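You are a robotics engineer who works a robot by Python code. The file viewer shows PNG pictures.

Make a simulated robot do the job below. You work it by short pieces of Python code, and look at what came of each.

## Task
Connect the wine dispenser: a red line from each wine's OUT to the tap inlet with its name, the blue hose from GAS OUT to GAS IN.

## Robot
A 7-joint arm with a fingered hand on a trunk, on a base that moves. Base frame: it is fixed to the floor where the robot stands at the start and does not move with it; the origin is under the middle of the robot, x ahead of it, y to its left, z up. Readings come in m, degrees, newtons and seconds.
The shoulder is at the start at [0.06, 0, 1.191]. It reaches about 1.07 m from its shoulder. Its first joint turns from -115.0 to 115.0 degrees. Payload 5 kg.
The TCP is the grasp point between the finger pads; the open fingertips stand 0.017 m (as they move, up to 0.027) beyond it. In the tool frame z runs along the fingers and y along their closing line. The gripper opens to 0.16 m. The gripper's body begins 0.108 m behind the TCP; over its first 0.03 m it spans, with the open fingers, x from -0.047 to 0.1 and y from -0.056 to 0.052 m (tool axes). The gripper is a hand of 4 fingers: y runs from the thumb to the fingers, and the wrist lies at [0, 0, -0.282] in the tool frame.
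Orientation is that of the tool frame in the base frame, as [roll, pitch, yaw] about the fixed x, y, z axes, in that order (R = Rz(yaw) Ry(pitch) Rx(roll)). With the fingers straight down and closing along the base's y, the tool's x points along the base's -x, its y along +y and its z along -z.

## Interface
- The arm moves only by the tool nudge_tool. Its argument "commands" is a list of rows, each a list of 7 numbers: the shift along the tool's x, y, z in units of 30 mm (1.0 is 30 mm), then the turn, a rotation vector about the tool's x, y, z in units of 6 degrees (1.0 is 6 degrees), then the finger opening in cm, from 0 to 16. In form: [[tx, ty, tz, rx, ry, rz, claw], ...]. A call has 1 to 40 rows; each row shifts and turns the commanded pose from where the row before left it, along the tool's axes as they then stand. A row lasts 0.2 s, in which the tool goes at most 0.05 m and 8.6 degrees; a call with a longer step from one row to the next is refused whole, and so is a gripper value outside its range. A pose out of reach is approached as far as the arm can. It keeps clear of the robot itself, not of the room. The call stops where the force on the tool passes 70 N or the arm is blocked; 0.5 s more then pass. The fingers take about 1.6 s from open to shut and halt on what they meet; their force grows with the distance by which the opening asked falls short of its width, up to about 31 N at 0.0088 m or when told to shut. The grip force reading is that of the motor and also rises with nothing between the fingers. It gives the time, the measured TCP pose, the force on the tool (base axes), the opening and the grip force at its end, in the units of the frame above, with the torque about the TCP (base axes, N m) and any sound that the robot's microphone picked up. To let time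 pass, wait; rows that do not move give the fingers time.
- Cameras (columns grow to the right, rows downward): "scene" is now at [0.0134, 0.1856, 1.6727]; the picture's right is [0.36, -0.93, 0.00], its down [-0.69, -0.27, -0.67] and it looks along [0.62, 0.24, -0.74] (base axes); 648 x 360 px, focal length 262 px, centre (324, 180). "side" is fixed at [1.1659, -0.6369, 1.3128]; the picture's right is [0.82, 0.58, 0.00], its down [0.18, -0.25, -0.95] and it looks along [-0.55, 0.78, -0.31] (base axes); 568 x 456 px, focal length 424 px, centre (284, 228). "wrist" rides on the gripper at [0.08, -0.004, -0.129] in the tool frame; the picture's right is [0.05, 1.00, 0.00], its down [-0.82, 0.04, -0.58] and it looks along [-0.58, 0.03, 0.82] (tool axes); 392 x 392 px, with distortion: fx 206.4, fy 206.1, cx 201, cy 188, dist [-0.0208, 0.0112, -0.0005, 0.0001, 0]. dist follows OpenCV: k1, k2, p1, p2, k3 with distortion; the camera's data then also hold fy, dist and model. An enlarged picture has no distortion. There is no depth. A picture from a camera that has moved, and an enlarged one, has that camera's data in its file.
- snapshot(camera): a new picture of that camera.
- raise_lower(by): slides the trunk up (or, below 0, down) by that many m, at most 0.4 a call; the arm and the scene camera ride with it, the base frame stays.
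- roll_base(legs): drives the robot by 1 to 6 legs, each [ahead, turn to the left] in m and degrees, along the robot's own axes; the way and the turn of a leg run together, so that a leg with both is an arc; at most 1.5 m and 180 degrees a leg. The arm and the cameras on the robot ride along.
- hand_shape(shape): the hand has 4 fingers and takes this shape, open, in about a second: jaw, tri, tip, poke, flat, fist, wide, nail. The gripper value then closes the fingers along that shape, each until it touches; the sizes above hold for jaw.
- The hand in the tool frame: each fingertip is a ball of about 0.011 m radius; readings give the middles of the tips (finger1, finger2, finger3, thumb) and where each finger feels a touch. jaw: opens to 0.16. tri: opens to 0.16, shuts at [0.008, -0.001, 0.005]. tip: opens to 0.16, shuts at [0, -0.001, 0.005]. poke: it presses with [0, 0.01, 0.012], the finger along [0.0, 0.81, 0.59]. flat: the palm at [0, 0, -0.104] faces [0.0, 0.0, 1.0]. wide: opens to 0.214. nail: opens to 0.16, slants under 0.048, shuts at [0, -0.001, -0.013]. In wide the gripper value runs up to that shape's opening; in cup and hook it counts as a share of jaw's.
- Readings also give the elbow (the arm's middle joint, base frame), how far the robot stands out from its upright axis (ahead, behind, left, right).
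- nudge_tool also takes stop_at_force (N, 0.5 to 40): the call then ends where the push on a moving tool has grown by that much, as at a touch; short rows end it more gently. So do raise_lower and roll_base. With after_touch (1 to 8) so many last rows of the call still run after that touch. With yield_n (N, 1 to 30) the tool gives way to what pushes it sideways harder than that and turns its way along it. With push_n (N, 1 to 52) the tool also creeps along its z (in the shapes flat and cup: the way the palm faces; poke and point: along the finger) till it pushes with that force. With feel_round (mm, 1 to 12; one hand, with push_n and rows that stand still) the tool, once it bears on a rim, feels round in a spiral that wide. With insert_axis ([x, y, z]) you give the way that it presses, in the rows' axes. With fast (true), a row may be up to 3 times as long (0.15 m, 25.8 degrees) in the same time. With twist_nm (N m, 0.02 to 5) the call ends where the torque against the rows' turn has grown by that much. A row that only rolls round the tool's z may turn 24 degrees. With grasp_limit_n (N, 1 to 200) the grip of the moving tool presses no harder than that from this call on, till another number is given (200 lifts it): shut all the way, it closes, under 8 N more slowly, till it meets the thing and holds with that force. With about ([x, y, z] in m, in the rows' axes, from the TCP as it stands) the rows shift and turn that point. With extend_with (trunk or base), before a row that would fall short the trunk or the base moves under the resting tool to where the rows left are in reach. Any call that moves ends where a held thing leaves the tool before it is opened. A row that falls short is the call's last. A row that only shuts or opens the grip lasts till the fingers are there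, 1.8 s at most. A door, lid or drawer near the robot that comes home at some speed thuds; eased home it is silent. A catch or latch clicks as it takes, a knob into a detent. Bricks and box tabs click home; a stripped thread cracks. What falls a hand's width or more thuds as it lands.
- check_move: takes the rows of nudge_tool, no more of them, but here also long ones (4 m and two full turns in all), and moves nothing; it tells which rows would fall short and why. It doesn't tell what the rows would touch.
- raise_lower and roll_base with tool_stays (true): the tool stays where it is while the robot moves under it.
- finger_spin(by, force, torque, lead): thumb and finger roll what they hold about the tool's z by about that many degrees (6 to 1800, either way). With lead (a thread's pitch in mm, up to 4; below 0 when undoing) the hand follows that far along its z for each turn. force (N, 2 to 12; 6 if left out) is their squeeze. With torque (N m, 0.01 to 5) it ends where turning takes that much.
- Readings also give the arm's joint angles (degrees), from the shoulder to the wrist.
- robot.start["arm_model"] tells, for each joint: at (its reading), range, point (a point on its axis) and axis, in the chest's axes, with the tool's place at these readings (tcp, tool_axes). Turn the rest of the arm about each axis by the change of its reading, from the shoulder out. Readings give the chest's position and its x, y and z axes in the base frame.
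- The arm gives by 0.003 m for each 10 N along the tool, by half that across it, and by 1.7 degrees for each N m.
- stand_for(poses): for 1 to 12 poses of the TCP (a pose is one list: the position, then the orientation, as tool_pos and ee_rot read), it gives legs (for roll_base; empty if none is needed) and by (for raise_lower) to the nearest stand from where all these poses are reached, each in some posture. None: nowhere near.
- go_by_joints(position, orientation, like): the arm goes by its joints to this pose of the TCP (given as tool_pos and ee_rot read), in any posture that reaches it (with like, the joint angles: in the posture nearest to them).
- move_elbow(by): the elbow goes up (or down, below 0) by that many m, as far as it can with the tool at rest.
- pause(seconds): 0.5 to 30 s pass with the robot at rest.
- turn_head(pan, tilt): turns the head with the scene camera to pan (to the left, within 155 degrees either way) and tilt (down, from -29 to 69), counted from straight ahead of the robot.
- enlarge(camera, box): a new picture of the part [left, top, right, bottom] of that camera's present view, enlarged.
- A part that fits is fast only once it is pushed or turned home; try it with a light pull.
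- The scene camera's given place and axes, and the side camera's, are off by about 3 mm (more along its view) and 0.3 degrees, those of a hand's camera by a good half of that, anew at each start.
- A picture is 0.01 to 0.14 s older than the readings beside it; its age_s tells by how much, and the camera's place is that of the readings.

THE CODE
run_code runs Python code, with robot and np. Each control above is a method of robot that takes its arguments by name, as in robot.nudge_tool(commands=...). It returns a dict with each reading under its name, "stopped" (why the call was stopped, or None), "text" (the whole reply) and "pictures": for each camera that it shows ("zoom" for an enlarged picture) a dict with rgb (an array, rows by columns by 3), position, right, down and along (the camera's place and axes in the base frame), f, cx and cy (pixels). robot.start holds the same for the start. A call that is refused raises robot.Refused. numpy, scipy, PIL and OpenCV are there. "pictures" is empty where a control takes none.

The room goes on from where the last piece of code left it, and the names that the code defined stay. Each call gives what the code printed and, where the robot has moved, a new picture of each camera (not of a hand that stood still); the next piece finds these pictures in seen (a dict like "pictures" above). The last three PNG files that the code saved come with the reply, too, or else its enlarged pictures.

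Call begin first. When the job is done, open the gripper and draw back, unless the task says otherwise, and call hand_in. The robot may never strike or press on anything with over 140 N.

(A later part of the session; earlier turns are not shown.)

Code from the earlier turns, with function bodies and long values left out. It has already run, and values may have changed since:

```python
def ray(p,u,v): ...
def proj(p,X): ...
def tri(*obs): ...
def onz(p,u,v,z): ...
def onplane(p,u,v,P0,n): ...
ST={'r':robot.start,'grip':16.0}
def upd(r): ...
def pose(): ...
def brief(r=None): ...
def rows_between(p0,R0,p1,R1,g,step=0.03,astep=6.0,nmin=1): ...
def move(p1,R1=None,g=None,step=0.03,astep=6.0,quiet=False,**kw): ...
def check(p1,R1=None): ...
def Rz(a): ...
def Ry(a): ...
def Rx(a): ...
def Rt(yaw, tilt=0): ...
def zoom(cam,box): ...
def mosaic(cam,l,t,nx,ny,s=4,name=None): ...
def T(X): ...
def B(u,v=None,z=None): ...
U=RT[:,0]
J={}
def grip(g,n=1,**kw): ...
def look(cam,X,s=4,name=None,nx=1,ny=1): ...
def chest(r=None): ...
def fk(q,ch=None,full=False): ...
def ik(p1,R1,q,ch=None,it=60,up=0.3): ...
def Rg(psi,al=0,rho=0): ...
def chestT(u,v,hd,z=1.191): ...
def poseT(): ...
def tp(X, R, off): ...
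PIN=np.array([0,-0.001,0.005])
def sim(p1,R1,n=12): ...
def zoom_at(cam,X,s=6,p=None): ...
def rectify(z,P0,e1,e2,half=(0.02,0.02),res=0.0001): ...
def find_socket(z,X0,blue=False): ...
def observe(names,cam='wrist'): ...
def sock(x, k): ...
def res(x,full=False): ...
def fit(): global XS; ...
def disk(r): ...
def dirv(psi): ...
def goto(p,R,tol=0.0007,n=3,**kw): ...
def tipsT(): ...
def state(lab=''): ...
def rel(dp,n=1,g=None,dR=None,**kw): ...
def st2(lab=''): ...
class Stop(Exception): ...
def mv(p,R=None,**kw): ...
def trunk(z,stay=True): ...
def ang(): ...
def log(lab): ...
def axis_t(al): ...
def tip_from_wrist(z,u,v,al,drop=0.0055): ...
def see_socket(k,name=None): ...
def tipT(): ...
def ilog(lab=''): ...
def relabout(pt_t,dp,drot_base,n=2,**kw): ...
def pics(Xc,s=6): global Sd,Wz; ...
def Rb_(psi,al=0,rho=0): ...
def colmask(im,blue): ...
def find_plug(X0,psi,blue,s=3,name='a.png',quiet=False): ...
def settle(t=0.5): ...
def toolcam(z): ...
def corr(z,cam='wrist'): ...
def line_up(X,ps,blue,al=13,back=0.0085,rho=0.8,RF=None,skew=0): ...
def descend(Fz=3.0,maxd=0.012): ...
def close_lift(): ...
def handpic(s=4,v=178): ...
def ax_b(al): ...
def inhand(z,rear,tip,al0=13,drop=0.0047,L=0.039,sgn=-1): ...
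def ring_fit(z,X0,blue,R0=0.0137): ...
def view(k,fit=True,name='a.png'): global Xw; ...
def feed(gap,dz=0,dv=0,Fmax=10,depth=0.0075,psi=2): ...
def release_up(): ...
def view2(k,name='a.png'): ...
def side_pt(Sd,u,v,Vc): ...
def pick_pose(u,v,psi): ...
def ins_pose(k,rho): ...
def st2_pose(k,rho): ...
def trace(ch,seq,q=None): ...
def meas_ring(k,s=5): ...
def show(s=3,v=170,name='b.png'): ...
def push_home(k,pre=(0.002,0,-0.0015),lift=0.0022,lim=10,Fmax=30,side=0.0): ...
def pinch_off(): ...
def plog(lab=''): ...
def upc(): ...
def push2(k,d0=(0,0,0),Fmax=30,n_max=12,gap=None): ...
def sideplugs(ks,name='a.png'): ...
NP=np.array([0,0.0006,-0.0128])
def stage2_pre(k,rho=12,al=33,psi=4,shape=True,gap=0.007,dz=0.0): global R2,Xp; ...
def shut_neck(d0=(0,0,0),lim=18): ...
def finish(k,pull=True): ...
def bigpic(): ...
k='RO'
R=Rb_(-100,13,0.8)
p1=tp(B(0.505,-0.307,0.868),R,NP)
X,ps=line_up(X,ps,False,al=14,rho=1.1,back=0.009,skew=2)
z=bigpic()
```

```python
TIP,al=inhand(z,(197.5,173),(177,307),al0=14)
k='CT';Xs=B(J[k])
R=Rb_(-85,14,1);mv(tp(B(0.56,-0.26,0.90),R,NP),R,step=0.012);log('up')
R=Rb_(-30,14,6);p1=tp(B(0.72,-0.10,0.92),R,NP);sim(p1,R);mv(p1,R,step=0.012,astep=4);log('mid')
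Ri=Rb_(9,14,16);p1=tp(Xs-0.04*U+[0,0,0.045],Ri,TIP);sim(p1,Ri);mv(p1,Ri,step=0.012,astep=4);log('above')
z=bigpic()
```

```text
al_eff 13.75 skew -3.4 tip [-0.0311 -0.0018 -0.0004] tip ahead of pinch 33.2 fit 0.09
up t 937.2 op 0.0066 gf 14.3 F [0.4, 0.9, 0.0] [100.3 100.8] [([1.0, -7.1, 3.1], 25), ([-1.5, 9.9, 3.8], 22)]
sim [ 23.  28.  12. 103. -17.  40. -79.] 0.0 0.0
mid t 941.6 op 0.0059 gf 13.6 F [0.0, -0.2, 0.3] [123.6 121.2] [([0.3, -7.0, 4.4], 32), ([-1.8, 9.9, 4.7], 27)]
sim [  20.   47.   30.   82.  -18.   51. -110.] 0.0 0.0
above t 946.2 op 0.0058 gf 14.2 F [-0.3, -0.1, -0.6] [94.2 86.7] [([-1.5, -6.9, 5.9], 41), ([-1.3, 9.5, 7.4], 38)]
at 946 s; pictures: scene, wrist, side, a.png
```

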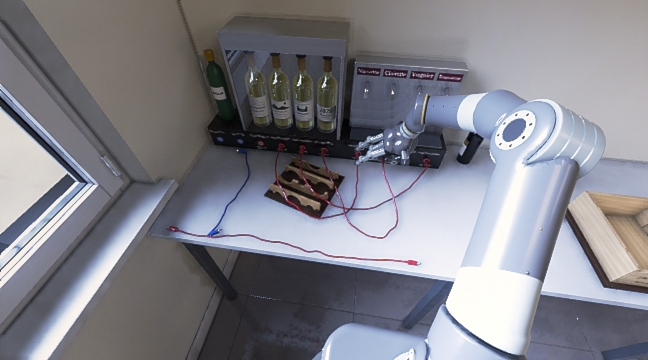

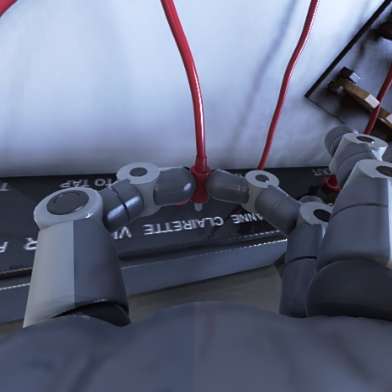

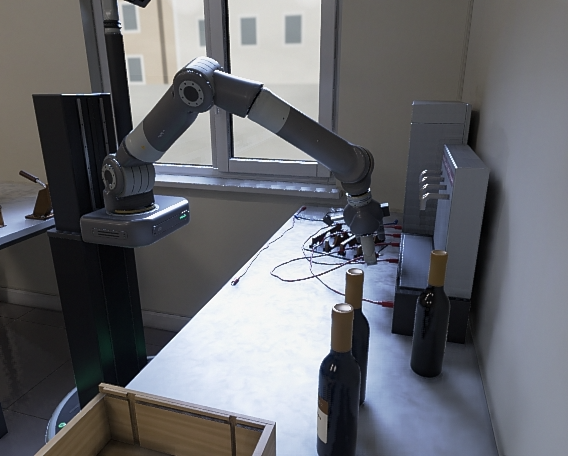

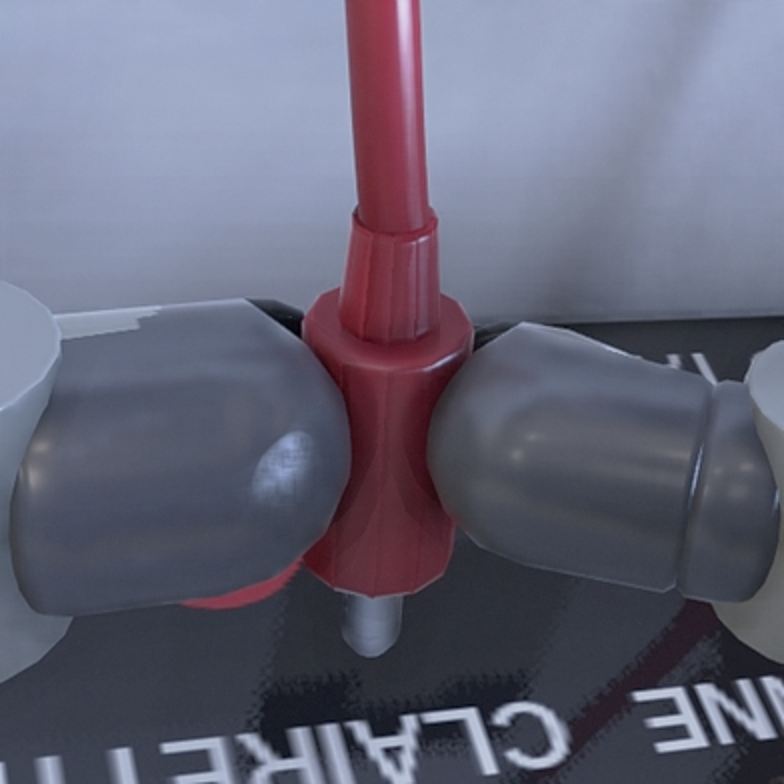

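```python
TIP,al=inhand(z,(194,163.5),(186,323),al0=10)
Ri=Rb_(10,max(al+5,9),17)
mv(tp(Xs-0.013*U+[0,0,0.002],Ri,TIP),Ri,step=0.008,stop_at_force=4);settle();ilog('pre');print(np.round(tipsT(),3))
view(k);print(ST['r']['joint angles']);s=look('side',Xs-0.04*U+[0,0,0.12],3,'b.png')
```

```text
al_eff 4.75 skew 0.5 tip [-0.0307  0.0001 -0.0055] tip ahead of pinch 31.2 fit 0.01
pre tip-sock [-13.5  -1.5   0.8] F [ 0.3  0.3 -0.1] M [ 0.01 -0.01 -0.05] gf 13.3 op 0.0058 sp [0.0938, 0.005] [([-1.5, -6.3, 6.1], 45), ([-0.5, 9.6, 7.9], 40)]
[[0.805 0.191 0.849]
 [0.846 0.113 0.847]
 [0.863 0.198 0.859]
 [0.85  0.084 0.839]]
ring inliers 101 of 101
tip - ring (wrist) mm [-13.5  -1.2   1.5] ring - J [ 0.  -0.3 -0.7]
[16.8, 57.2, 28.3, 68.7, -22.6, 60.3, -114.4]
at 949 s; pictures: scene, wrist, side, a.png, b.png
```

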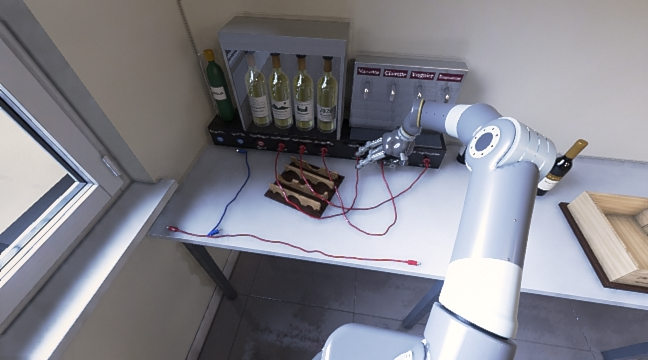

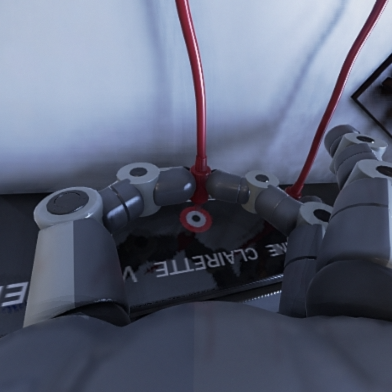

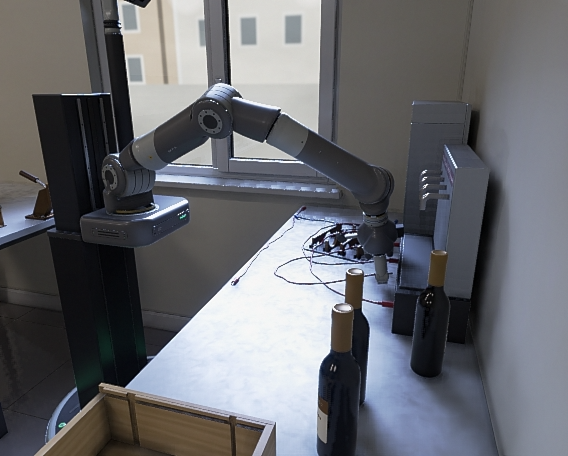

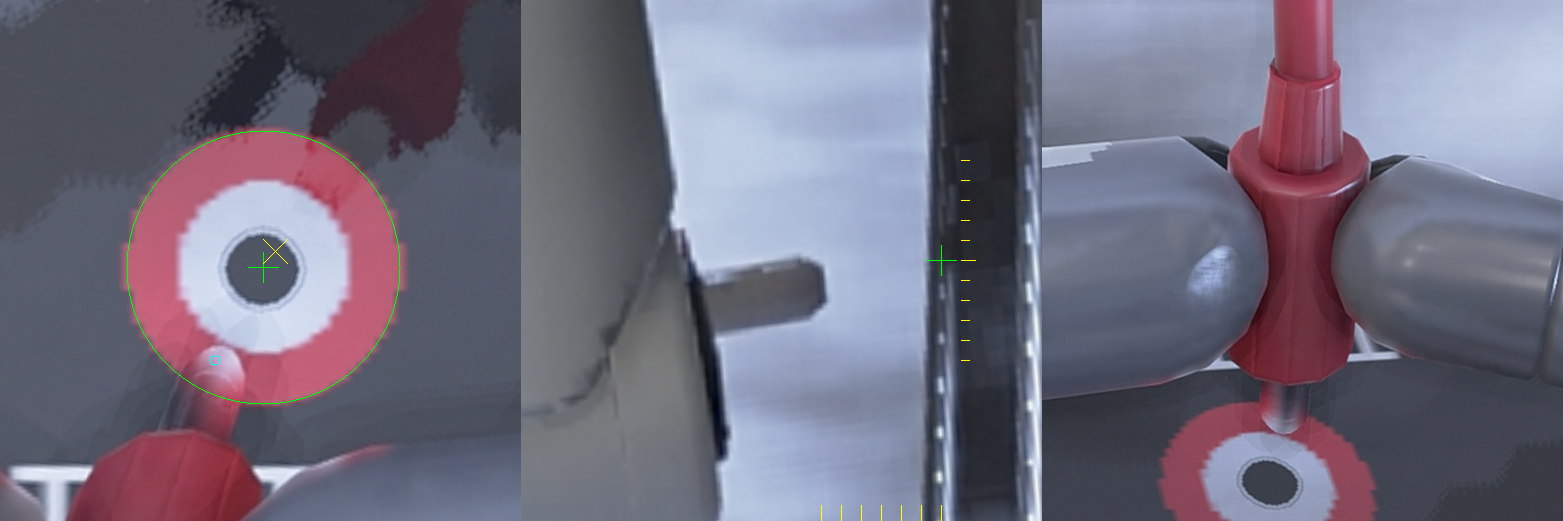

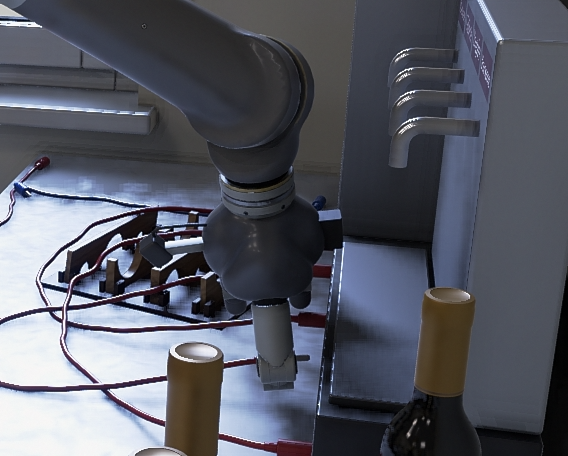

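```python
r=rel(B(0.0075,0.0009,0.0002),2);settle();ilog('near');view(k)
```

```text
near tip-sock [-5.6 -1.1  1.2] F [ 0.1 -0.2 -0.3] M [0.02 0.02 0.01] gf 14.2 op 0.0058 sp [0.0938, 0.005] [([-1.1, -7.2, 6.1], 41), ([-0.4, 9.5, 7.3], 38)]
ring inliers 101 of 101
tip - ring (wrist) mm [-5.6 -1.   0.9] ring - J [ 0.  -0.1  0.3]
at 951 s; pictures: scene, wrist, side, a.png
```

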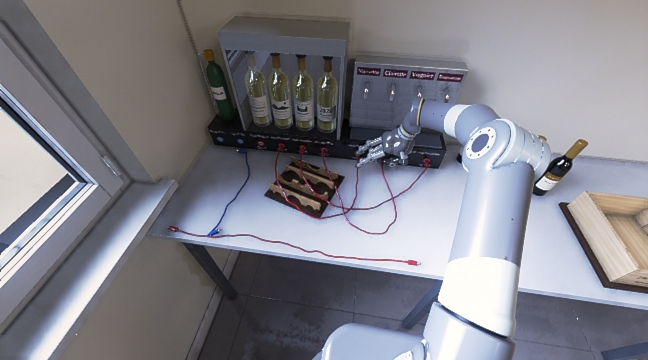

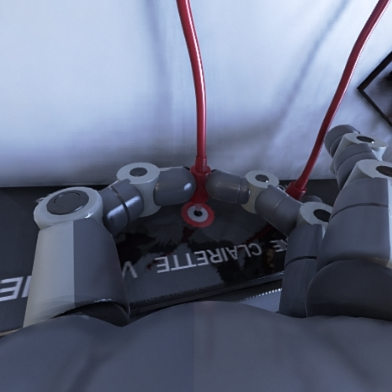

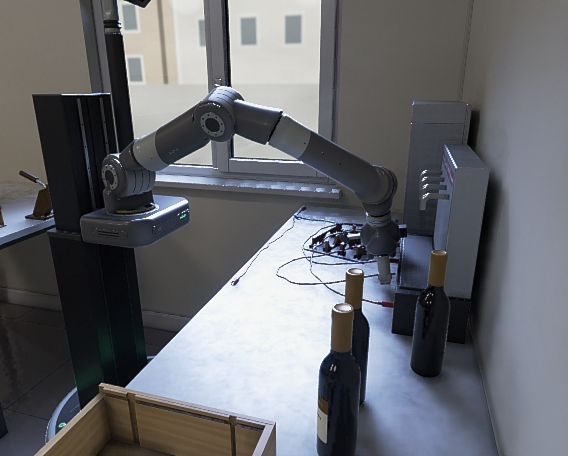

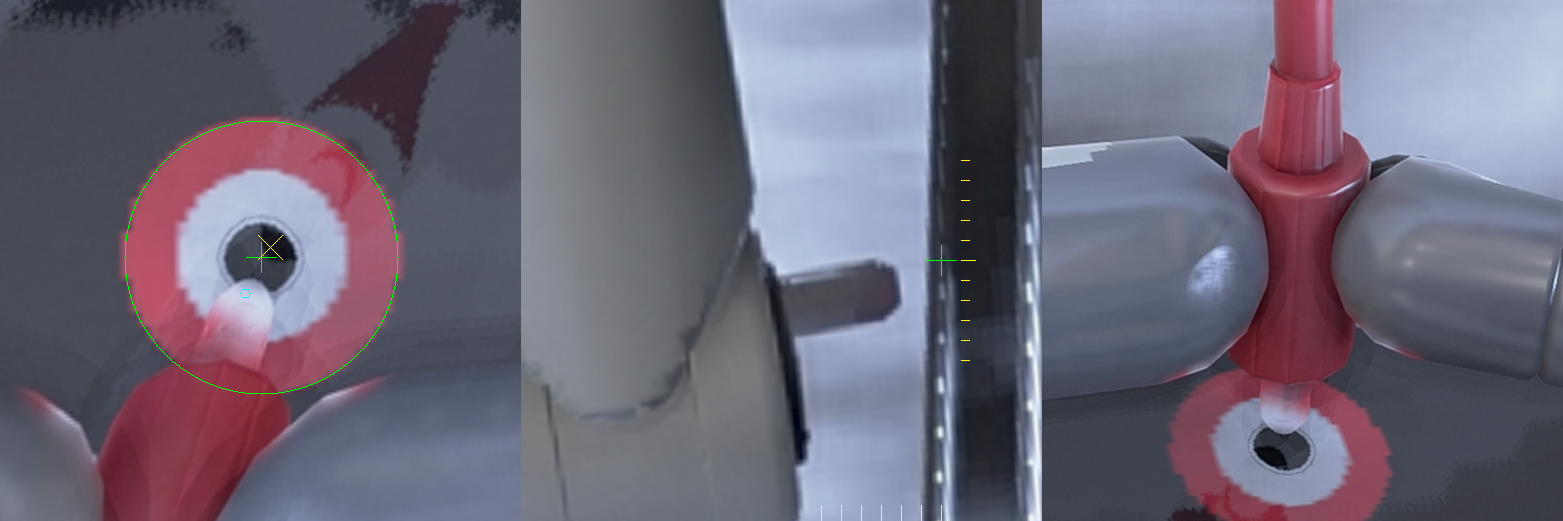

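```python
feed(0.003,dz=0.0005,dv=0.0006,psi=2);view(k)
```

```text
0 depth 0.9 F [-1.  -0.5 -0.3] M [ 0.    0.   -0.01] gf 14.4 0.0058 [([-1.3, -6.5, 6.0], 43), ([-1.0, 9.5, 7.0], 37)] 
1 depth 1.3 F [-0.4  0.6 -0.7] M [ 0.   -0.02 -0.01] gf 14.0 0.0058 [([-1.0, -6.5, 5.9], 43), ([-0.6, 10.0, 7.5], 37)] 
2 depth 2.9 F [-1.6 -0.8 -0.6] M [-0.02 -0.02 -0.04] gf 23.2 0.0057 [([-1.7, -7.2, 7.5], 47), ([-3.8, 9.9, 7.9], 42)] 
3 depth 3.2 F [-4.8 -1.9 -0.2] M [-0.02  0.01 -0.03] gf 30.7 0.0051 [([-2.6, -8.6, 9.0], 47), ([-2.3, 9.6, 9.6], 46)] 
4 depth 3.0 F [-7.9 -2.1  0. ] M [ 0.01 -0.03 -0.06] gf 31.0 0.0051 [([-1.5, -8.4, 8.8], 47), ([-3.3, 9.6, 9.6], 47)] 
5 depth 3.6 F [-11.7  -2.2  -1. ] M [-0.02 -0.03 -0.03] gf 31.1 0.0051 [([-0.7, -7.0, 6.7], 44), ([-2.8, 9.4, 8.2], 43)] 
ring inliers 92 of 100
tip - ring (wrist) mm [ 0.9 -0.1  2.3] ring - J [ 0.   1.5 -2.2]
at 954 s; pictures: scene, wrist, side, a.png
```

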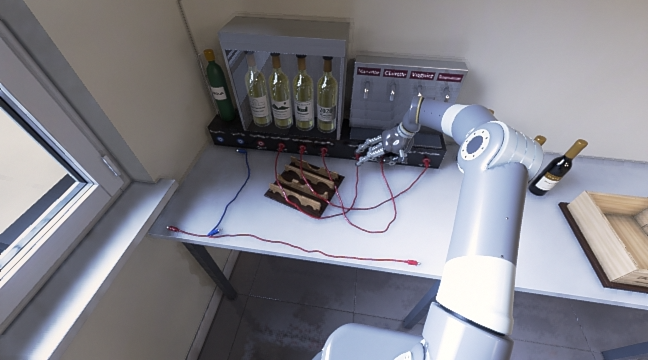

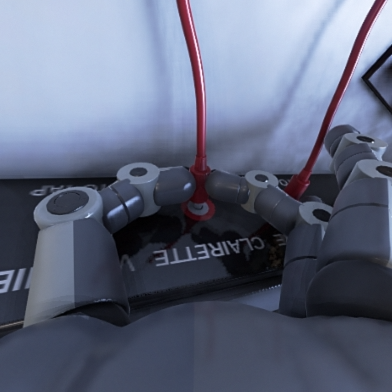

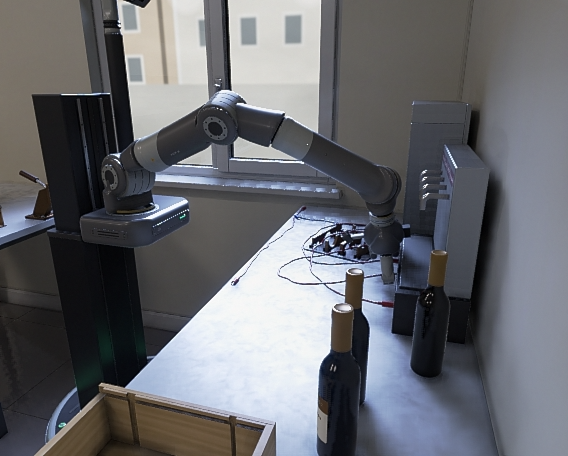

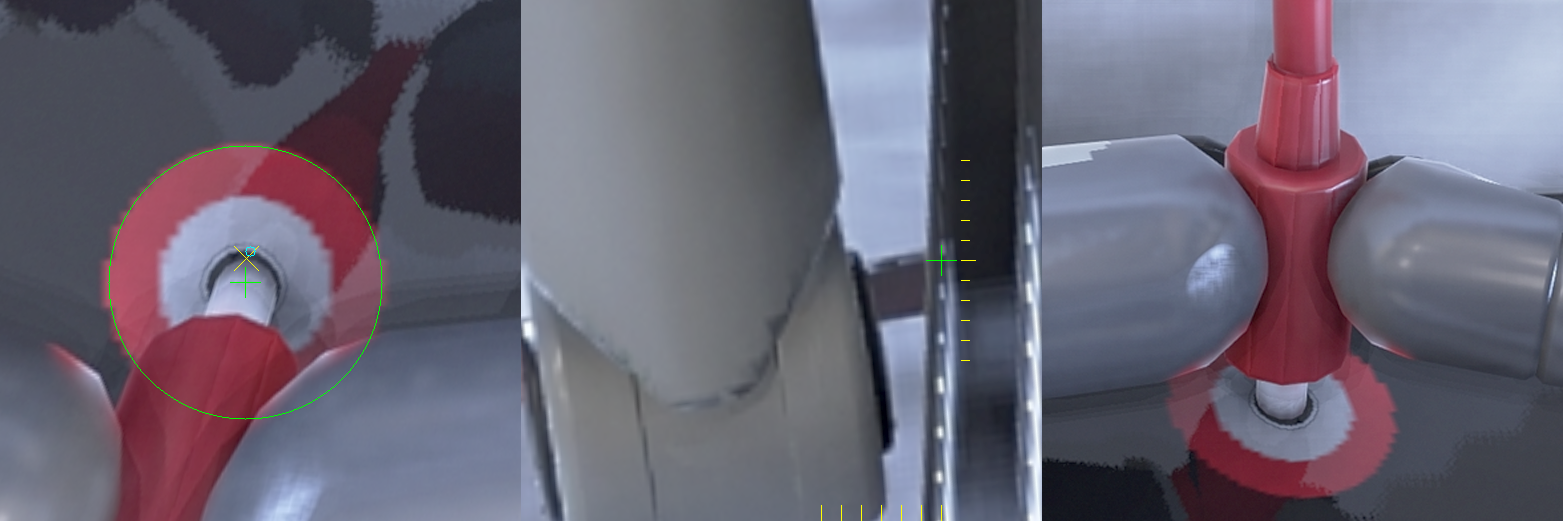

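```python
r=rel(B(0,0.0015,0.0006),1);ilog('a');print(r.get('touch'))
r=rel(B(0.0003,0.001,0.0003),1);ilog('b');print(r.get('touch'))
view(k)
```

```text
a tip-sock [0.8 0.  1.8] F [-12.1  -3.6  -1.5] M [ 0.05 -0.04 -0.09] gf 31.5 op 0.005 sp [0.0938, 0.005] [([-0.7, -7.4, 6.7], 42), ([-3.7, 9.5, 7.8], 42)]
[None, [-0.0007, 0.0043, -0.0053], None, [-0.0029, -0.008, -0.0064]]
b tip-sock [3.6 1.4 2.8] F [-12.1  -5.9  -2.1] M [ 0.02 -0.05 -0.02] gf 30.7 op 0.0049 sp [0.0938, 0.005] [([-0.2, -6.8, 6.9], 45), ([-3.9, 9.4, 8.0], 43)]
[None, [-0.0002, 0.0049, -0.0051], [-0.0398, 0.0923, 0.0046], [-0.0031, -0.0081, -0.0062]]
ring inliers 83 of 90
tip - ring (wrist) mm [3.6 1.  1.6] ring - J [-0.   0.4  1.2]
at 955 s; pictures: scene, wrist, side, a.png
```

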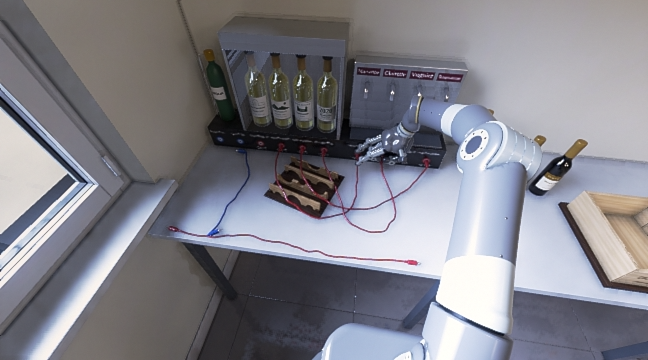

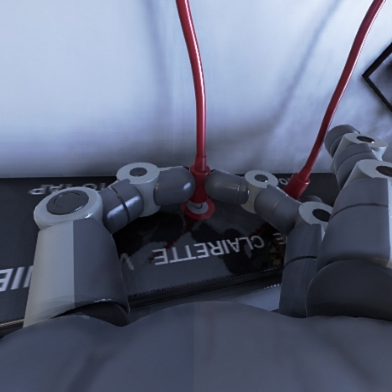

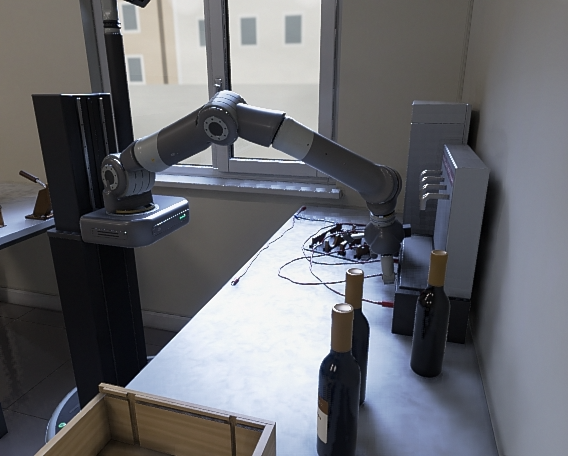

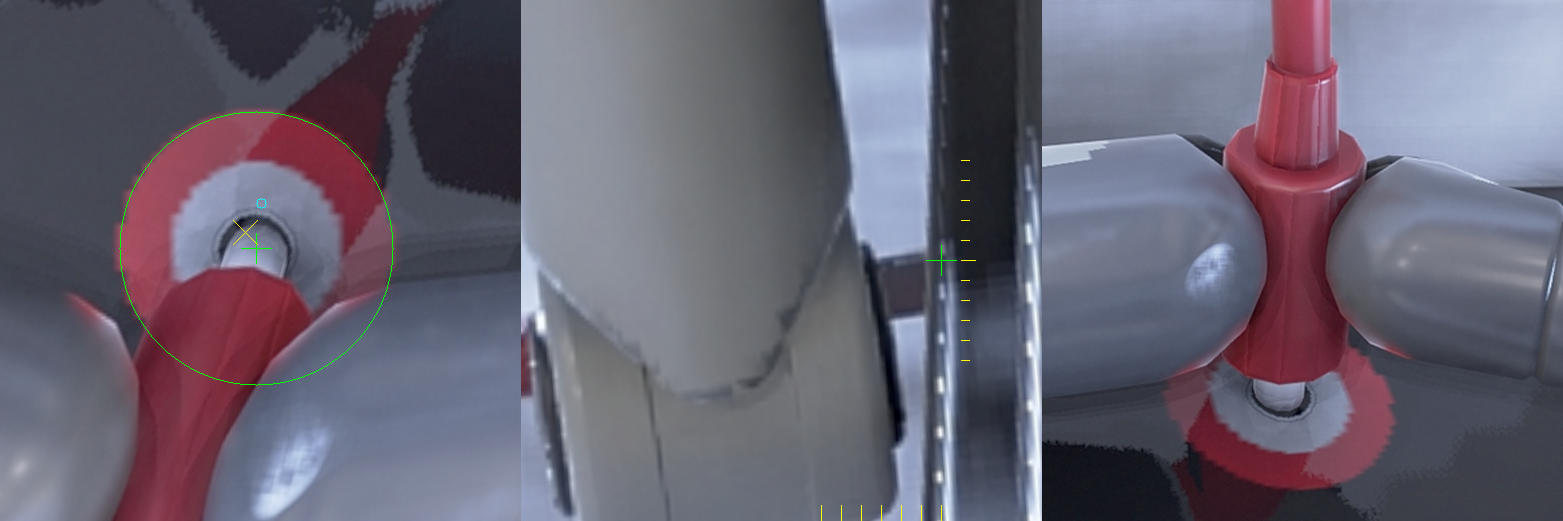

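```python
r=rel(B(-0.0008,-0.0015,-0.0005),1);release_up();settle();sideplugs([k],'b.png')
R2=Rb_(4,32,16);sim(tp(Xs-0.07*U+[0,0,0.075],R2,PIN),R2);sim(tp(Xs-0.043*U,R2,PIN),R2)
stage2_pre(k,16,al=32,gap=0.0075,dz=0.0);print(ST['r']['joint angles'])
```

```text
open F [-0.18, 0.01, -0.04] None
sim [ 26.  35.  33. 102.  -7.  19. -97.] 0.0 0.0
sim [ 22.  45.  30.  98.  -9.  13. -95.] 0.0 0.0
ring inliers 76 of 77
ring-J [ 0.  -0.1  0.9]
pre pinchC-sock [-39.3   0.3  -0.3] F [ 0.2 -0.   0.4] M [-0.02 -0.03 -0.03] gf 0.0 op 0.0231 yc -0.9 ('no touch', None)  []
[22.3, 46.0, 29.5, 96.6, -8.3, 13.1, -95.6]
at 971 s; pictures: scene, wrist, side, b.png, a.png
```

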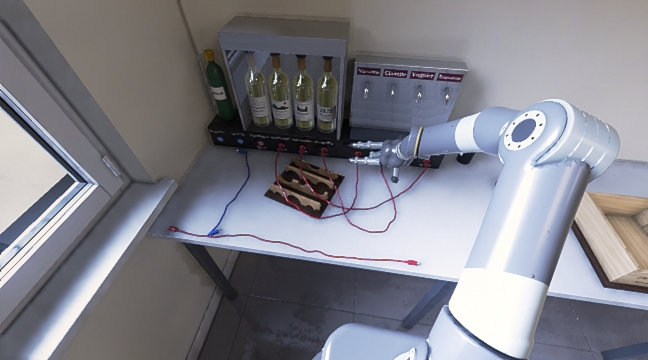

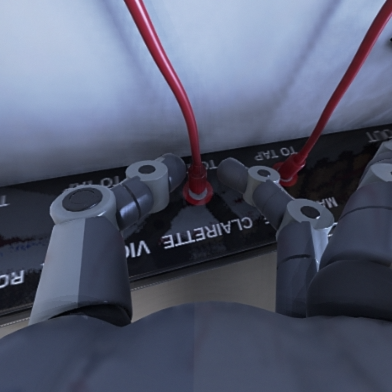

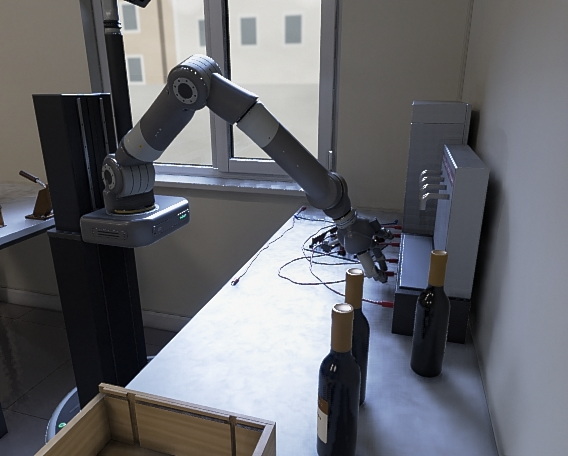

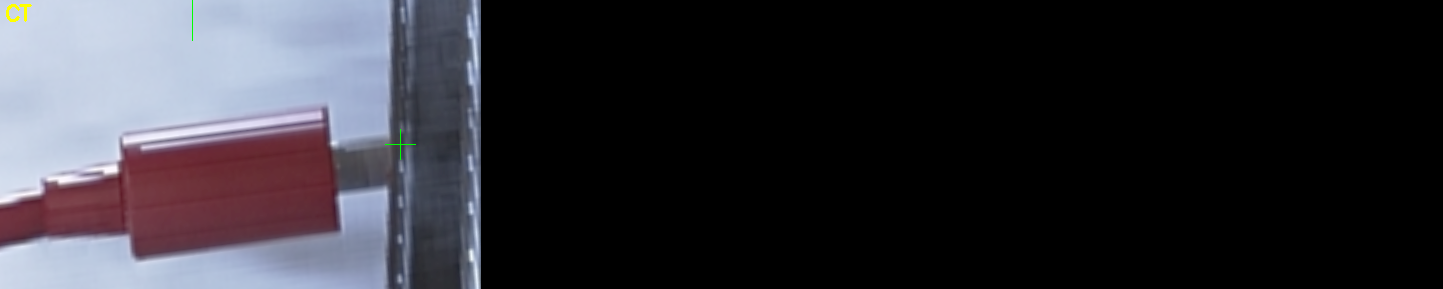

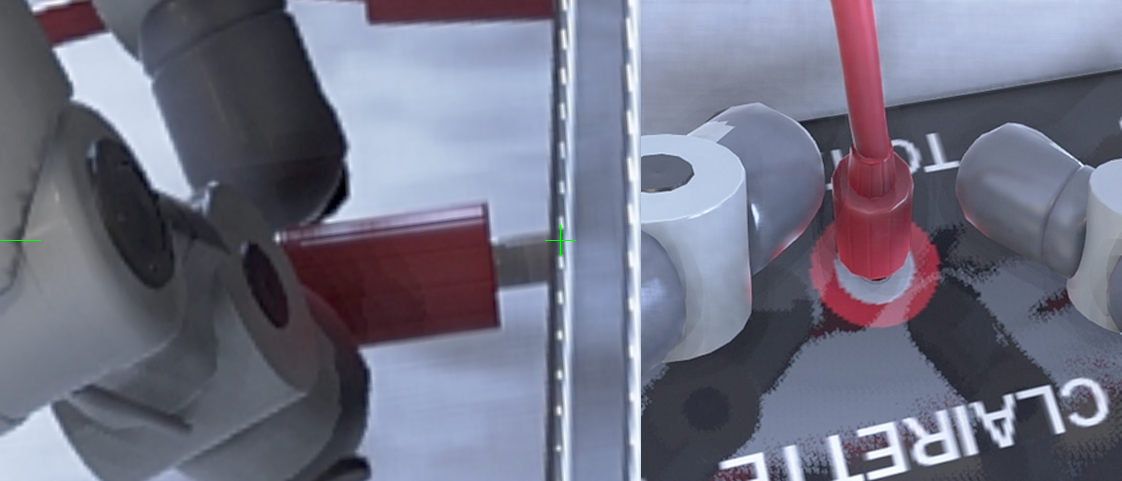

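```python
shut_neck((-0.002,-0.002,-0.0028))
p0=pinch_off();r=rel(B(0.0005,0.002,0.0028),2);settle();plog('level');print(upc()[0]);view2(k)
```

```text
shut pinchC-sock [-41.1  -2.4  -2.6] F [-1.8  0.3  0. ] M [-0.03  0.03  0.02] gf 9.4 op 0.0069 yc -3.1 [([-4.3, -4.6, 1.9], 46), ([-3.2, 8.4, 4.0], 31)]  []
   up -0.58 [-0.3, -0.8, -0.0, -1.2, 0.6, -1.8]
firm pinchC-sock [-41.3  -2.4  -2.6] F [-2.2  0.5 -0.1] M [ 0.    0.01 -0.01] gf 10.2 op 0.0054 yc -3.0 [([-3.4, -6.0, 2.4], 35), ([-1.4, 8.3, 1.1], 12)]  []
level pinchC-sock [-41.4   0.9  -2.8] F [-3.1 -1.2 -1.1] M [ 0.01  0.05 -0.04] gf 18.2 op 0.0049 yc -3.0 [([-1.3, -6.4, 1.6], 18), ([-3.1, 7.8, 2.4], 27)]  []
[-0.7, -0.5]
at 976 s; pictures: scene, wrist, side, a.png
```

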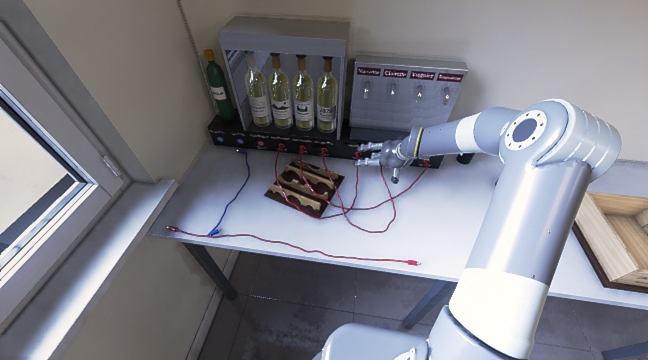

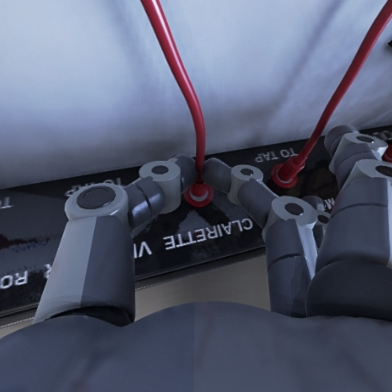

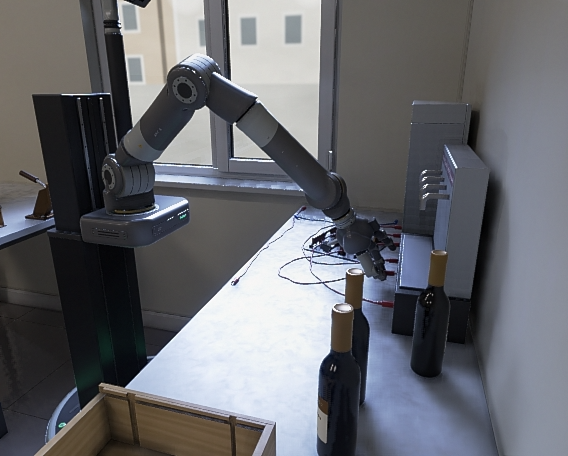

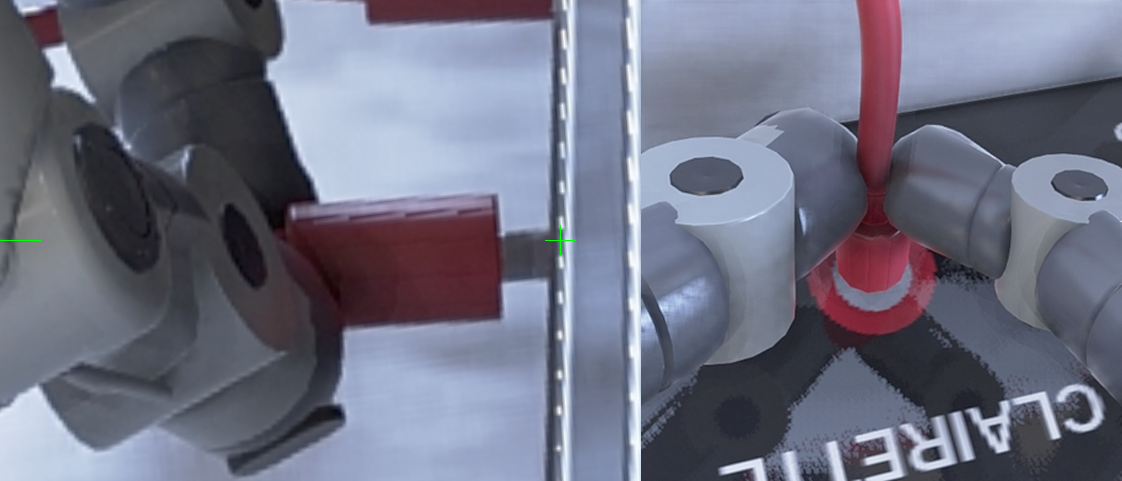

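```python
push2(k,(0,0.0008,0.0009),gap=0.0065,Fmax=26)
```

```text
0 pinchC-sock [-41.9  -0.5  -0.6] F [-4.6 -1.9 -1.1] M [-0.    0.05 -0.07] gf 18.3 op 0.0051 yc -3.0 [([-1.6, -6.2, 1.0], 17), ([-2.7, 7.9, 1.7], 22)]  []
   up [-0.0, -0.1] adv 0.4
1 pinchC-sock [-40.5  -1.   -0.6] F [-6.3 -2.4 -1.4] M [-0.02  0.06 -0.06] gf 17.8 op 0.0051 yc -3.0 [([-1.5, -6.1, 0.3], 14), ([-2.9, 7.3, 2.8], 29)]  []
   up [0.5, -0.9] adv 1.9
2 pinchC-sock [-39.9  -1.   -0.7] F [-9.5 -1.4 -0.7] M [-0.02  0.11 -0.08] gf 18.0 op 0.0051 yc -3.0 [([-1.6, -6.1, 1.2], 18), ([-4.2, 7.2, 3.6], 38)]  []
   up [-0.2, -1.0] adv 2.5
3 pinchC-sock [-37.5   1.   -1. ] F [-12.7  -2.2  -0.9] M [-0.03  0.07 -0.1 ] gf 17.8 op 0.0052 yc -3.0 [([-1.8, -6.6, 1.4], 19), ([-3.6, 7.4, 3.8], 35)]  []
   up [-0.3, -1.4] adv 4.9
4 pinchC-sock [-39.2  -0.2  -2.3] F [-16.6  -1.   -1.5] M [ 0.01  0.07 -0.1 ] gf 18.2 op 0.0055 yc -3.0 [([-1.7, -6.2, 1.9], 22), ([-3.4, 6.8, 3.6], 36)]  []
   up [-0.8, -1.4] adv 3.2
5 pinchC-sock [-34.9   0.3  -1.4] F [-12.8  -2.2   0.1] M [ 0.    0.06 -0.1 ] gf 18.3 op 0.0055 yc -3.0 [([-1.7, -5.5, 0.0], 17), ([-3.6, 7.2, 2.6], 32)]  []
   up [0.9, -0.4] adv 7.5
6 pinchC-sock [-34.6   0.2  -1.5] F [-16.2   0.3   0.6] M [-0.01  0.1  -0.11] gf 18.2 op 0.0056 yc -3.0 [([-1.6, -6.3, 2.2], 23), ([-4.0, 7.1, 3.1], 35)]  []
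   up [-1.1, -0.6] adv 7.8
7 pinchC-sock [-34.4   0.6  -1.4] F [-21.9  -2.5  -1. ] M [-0.03  0.14 -0.16] gf 18.3 op 0.0056 yc -3.0 [([-1.3, -6.3, 1.8], 19), ([-4.4, 6.0, 2.4], 40)]  []
   up [-0.9, 0.1] adv 8.0
at 981 s; pictures: scene, wrist, side, a.png
```

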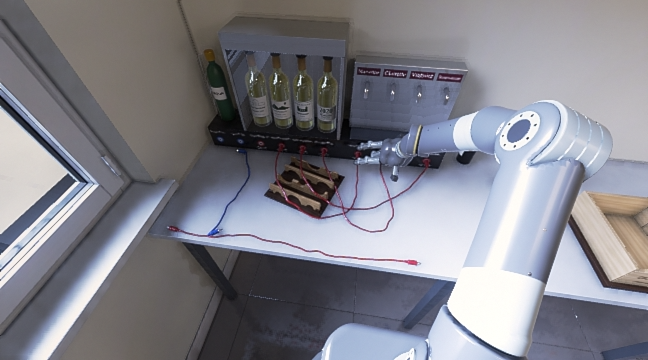

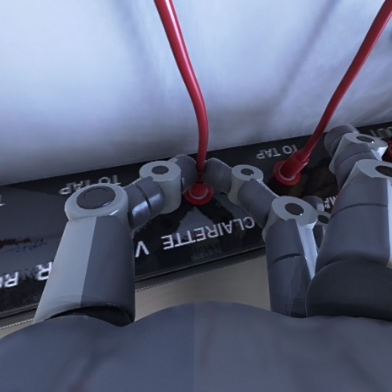

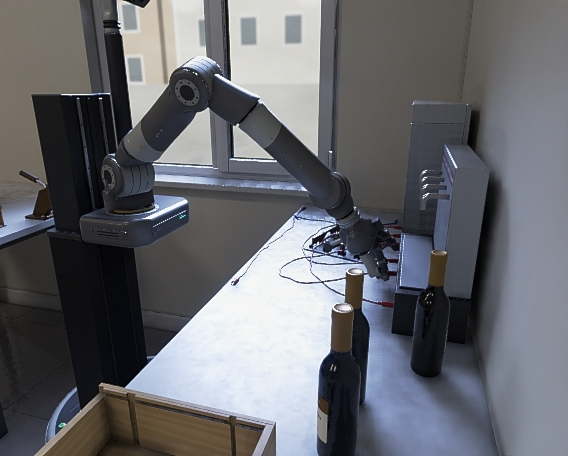

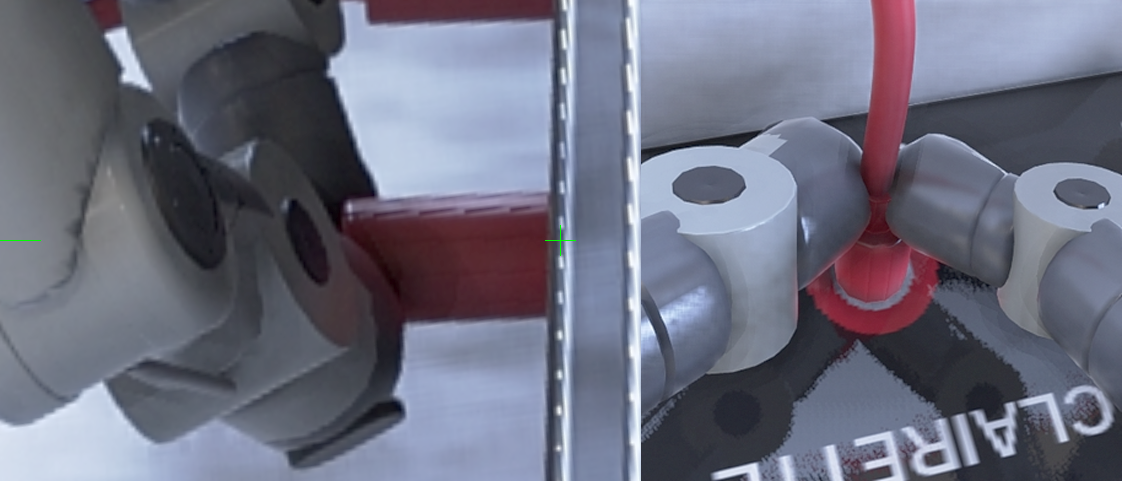

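```python
finish(k);sideplugs(['RT','CT','MT'],'b.png')
R=Rb_(-10,10,3);p1=tp(B(0.68,0.05,0.99),R,PIN);sim(p1,R);mv(p1,R,step=0.02)
r=upd(robot.hand_shape(shape='nail'));r=grip(2.5)
R=Rb_(-90,13,0.8);p1=tp(B(0.468,0.008,0.868),R,NP);sim(p1,R);mv(p1+[0,0,0.06],R);mv(p1,R);settle();brief()
X,ps=find_plug(B(0.468,0.0,0.8072),-90,False)
```

```text
pull pinchC-sock [-35.4   1.9  -1.6] F [ 4.3 -1.5 -1.3] M [-0.01  0.03 -0.09] gf 18.0 op 0.0055 yc -3.0 [([-0.5, -7.3, 0.5], 6), ([-2.6, 8.6, 2.7], 24)]  []
sim [ 17.  17.  21. 105. -22.  57. -90.] 0.0 0.0
sim [  1.  10.   5. 140. -37.  37.  17.] 0.0 0.0
{'stopped': None, 'tool_pos': [0.4416, 0.1547, 0.8553], 'ee_rot': [179.6, 13.1, 108.6], 'ft_force': [0.0, -0.3, 0.0], 'wrist_torque': [-0.02, 0.01, -0.01], 'opening': 0.0251, 'gripper_force': 0.0, 'joint angles': [5.0, 10.6, 10.1, 140.1, -38.1, 38.4, 18.1], 'elbow': [0.2094, 0.1173, 1.4567]}
plug [0.4664 0.0007 0.8072] psi -90.3 w 14.2 len 33.2
at 999 s; pictures: scene, wrist, side, b.png, a.png
```

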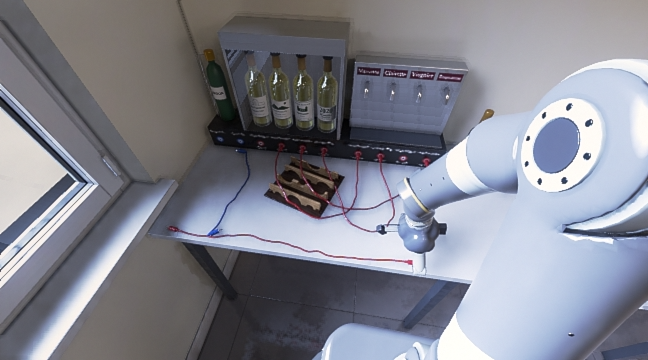

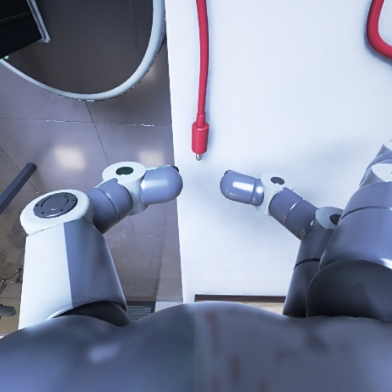

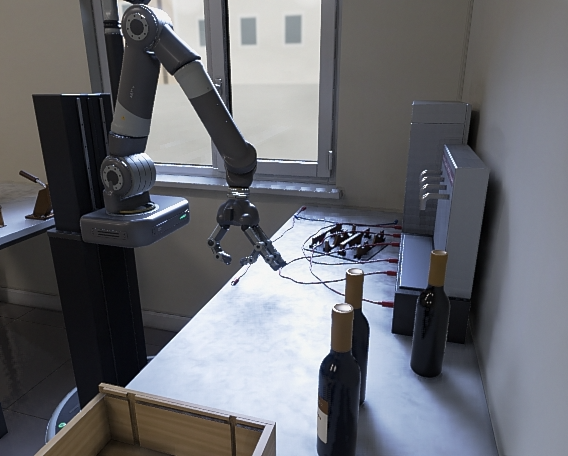

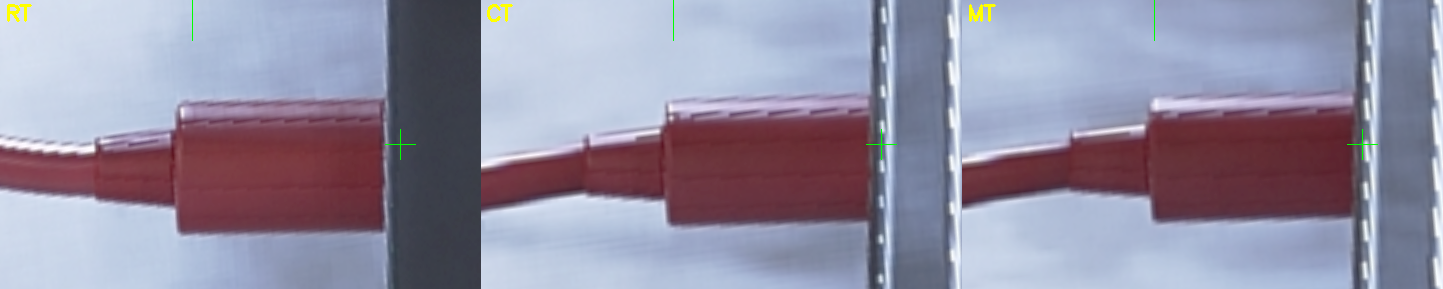

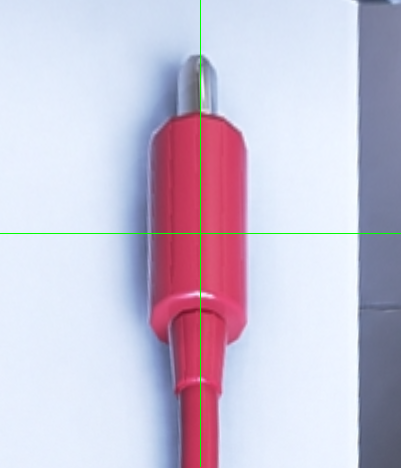

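```python
w=corr(robot.snapshot(camera='wrist')['pictures']['wrist']);print('C loop',T(onz(w,390,55,0.803)))
X,ps=line_up(X,ps,False,al=14,rho=1.1,back=0.009,skew=2)
r=grip(2.0);descend(3.5);z=show(name='c.png');brief()
close_lift();z=bigpic()
```

```text
C loop [0.5918 0.0717 0.803 ]
plug [0.4661 0.0013 0.8072] psi -90.3 w 14.6 len 35.8
plug [0.4659 0.0016 0.8072] psi -90.6 w 14.6 len 37.0
residual mm [-0.4  0.7]
down F [-0.8, -1.7, 5.8] op 0.0207 gf 0.1 z [ 9.8 12.1 21.8 13.3] tips [-0.0001, 0.0204, -0.0117] [0.0004, -0.0224, -0.0139] touch [[0.033, 0.1253, -0.006], [0.006, 0.0133, -0.0016], None, [0.0076, -0.0125, -0.0033]]
{'stopped': None, 'tool_pos': [0.4401, 0.1571, 0.8003], 'ee_rot': [178.9, 14.0, 110.4], 'ft_force': [-0.8, -1.7, 5.8], 'wrist_torque': [0.05, -0.04, 0.01], 'opening': 0.0207, 'gripper_force': 0.1, 'joint angles': [-0.7, 19.4, 5.3, 141.6, -48.5, 28.0, 34.2], 'elbow': [0.2606, 0.1431, 1.4324]}
shut t 1008.7 op 0.0103 gf 4.5 F [0.8, 1.2, 4.4] [13.1 14.1] [([1.4, -8.4, 3.4], 24), ([1.5, 11.2, 4.7], 24)]
lift t 1010.0 op 0.0093 gf 2.6 F [0.2, -0.2, -0.5] [39. 40.] [([1.7, -8.6, 2.8], 21), ([0.2, 9.8, 3.0], 17)]
full t 1011.1 op 0.008 gf 13.9 F [0.2, 0.1, -0.4] [38.9 40.8] [([0.7, -7.3, 2.2], 18), ([1.7, 9.1, 4.6], 28)]
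wait t 1012.6 op 0.008 gf 14.0 F [0.1, 0.6, 0.1] [38.9 40.8] [([0.4, -6.6, 1.1], 10), ([1.9, 9.5, 4.8], 29)]
at 1013 s; pictures: scene, wrist, side, c.png, b.png, a.png
```

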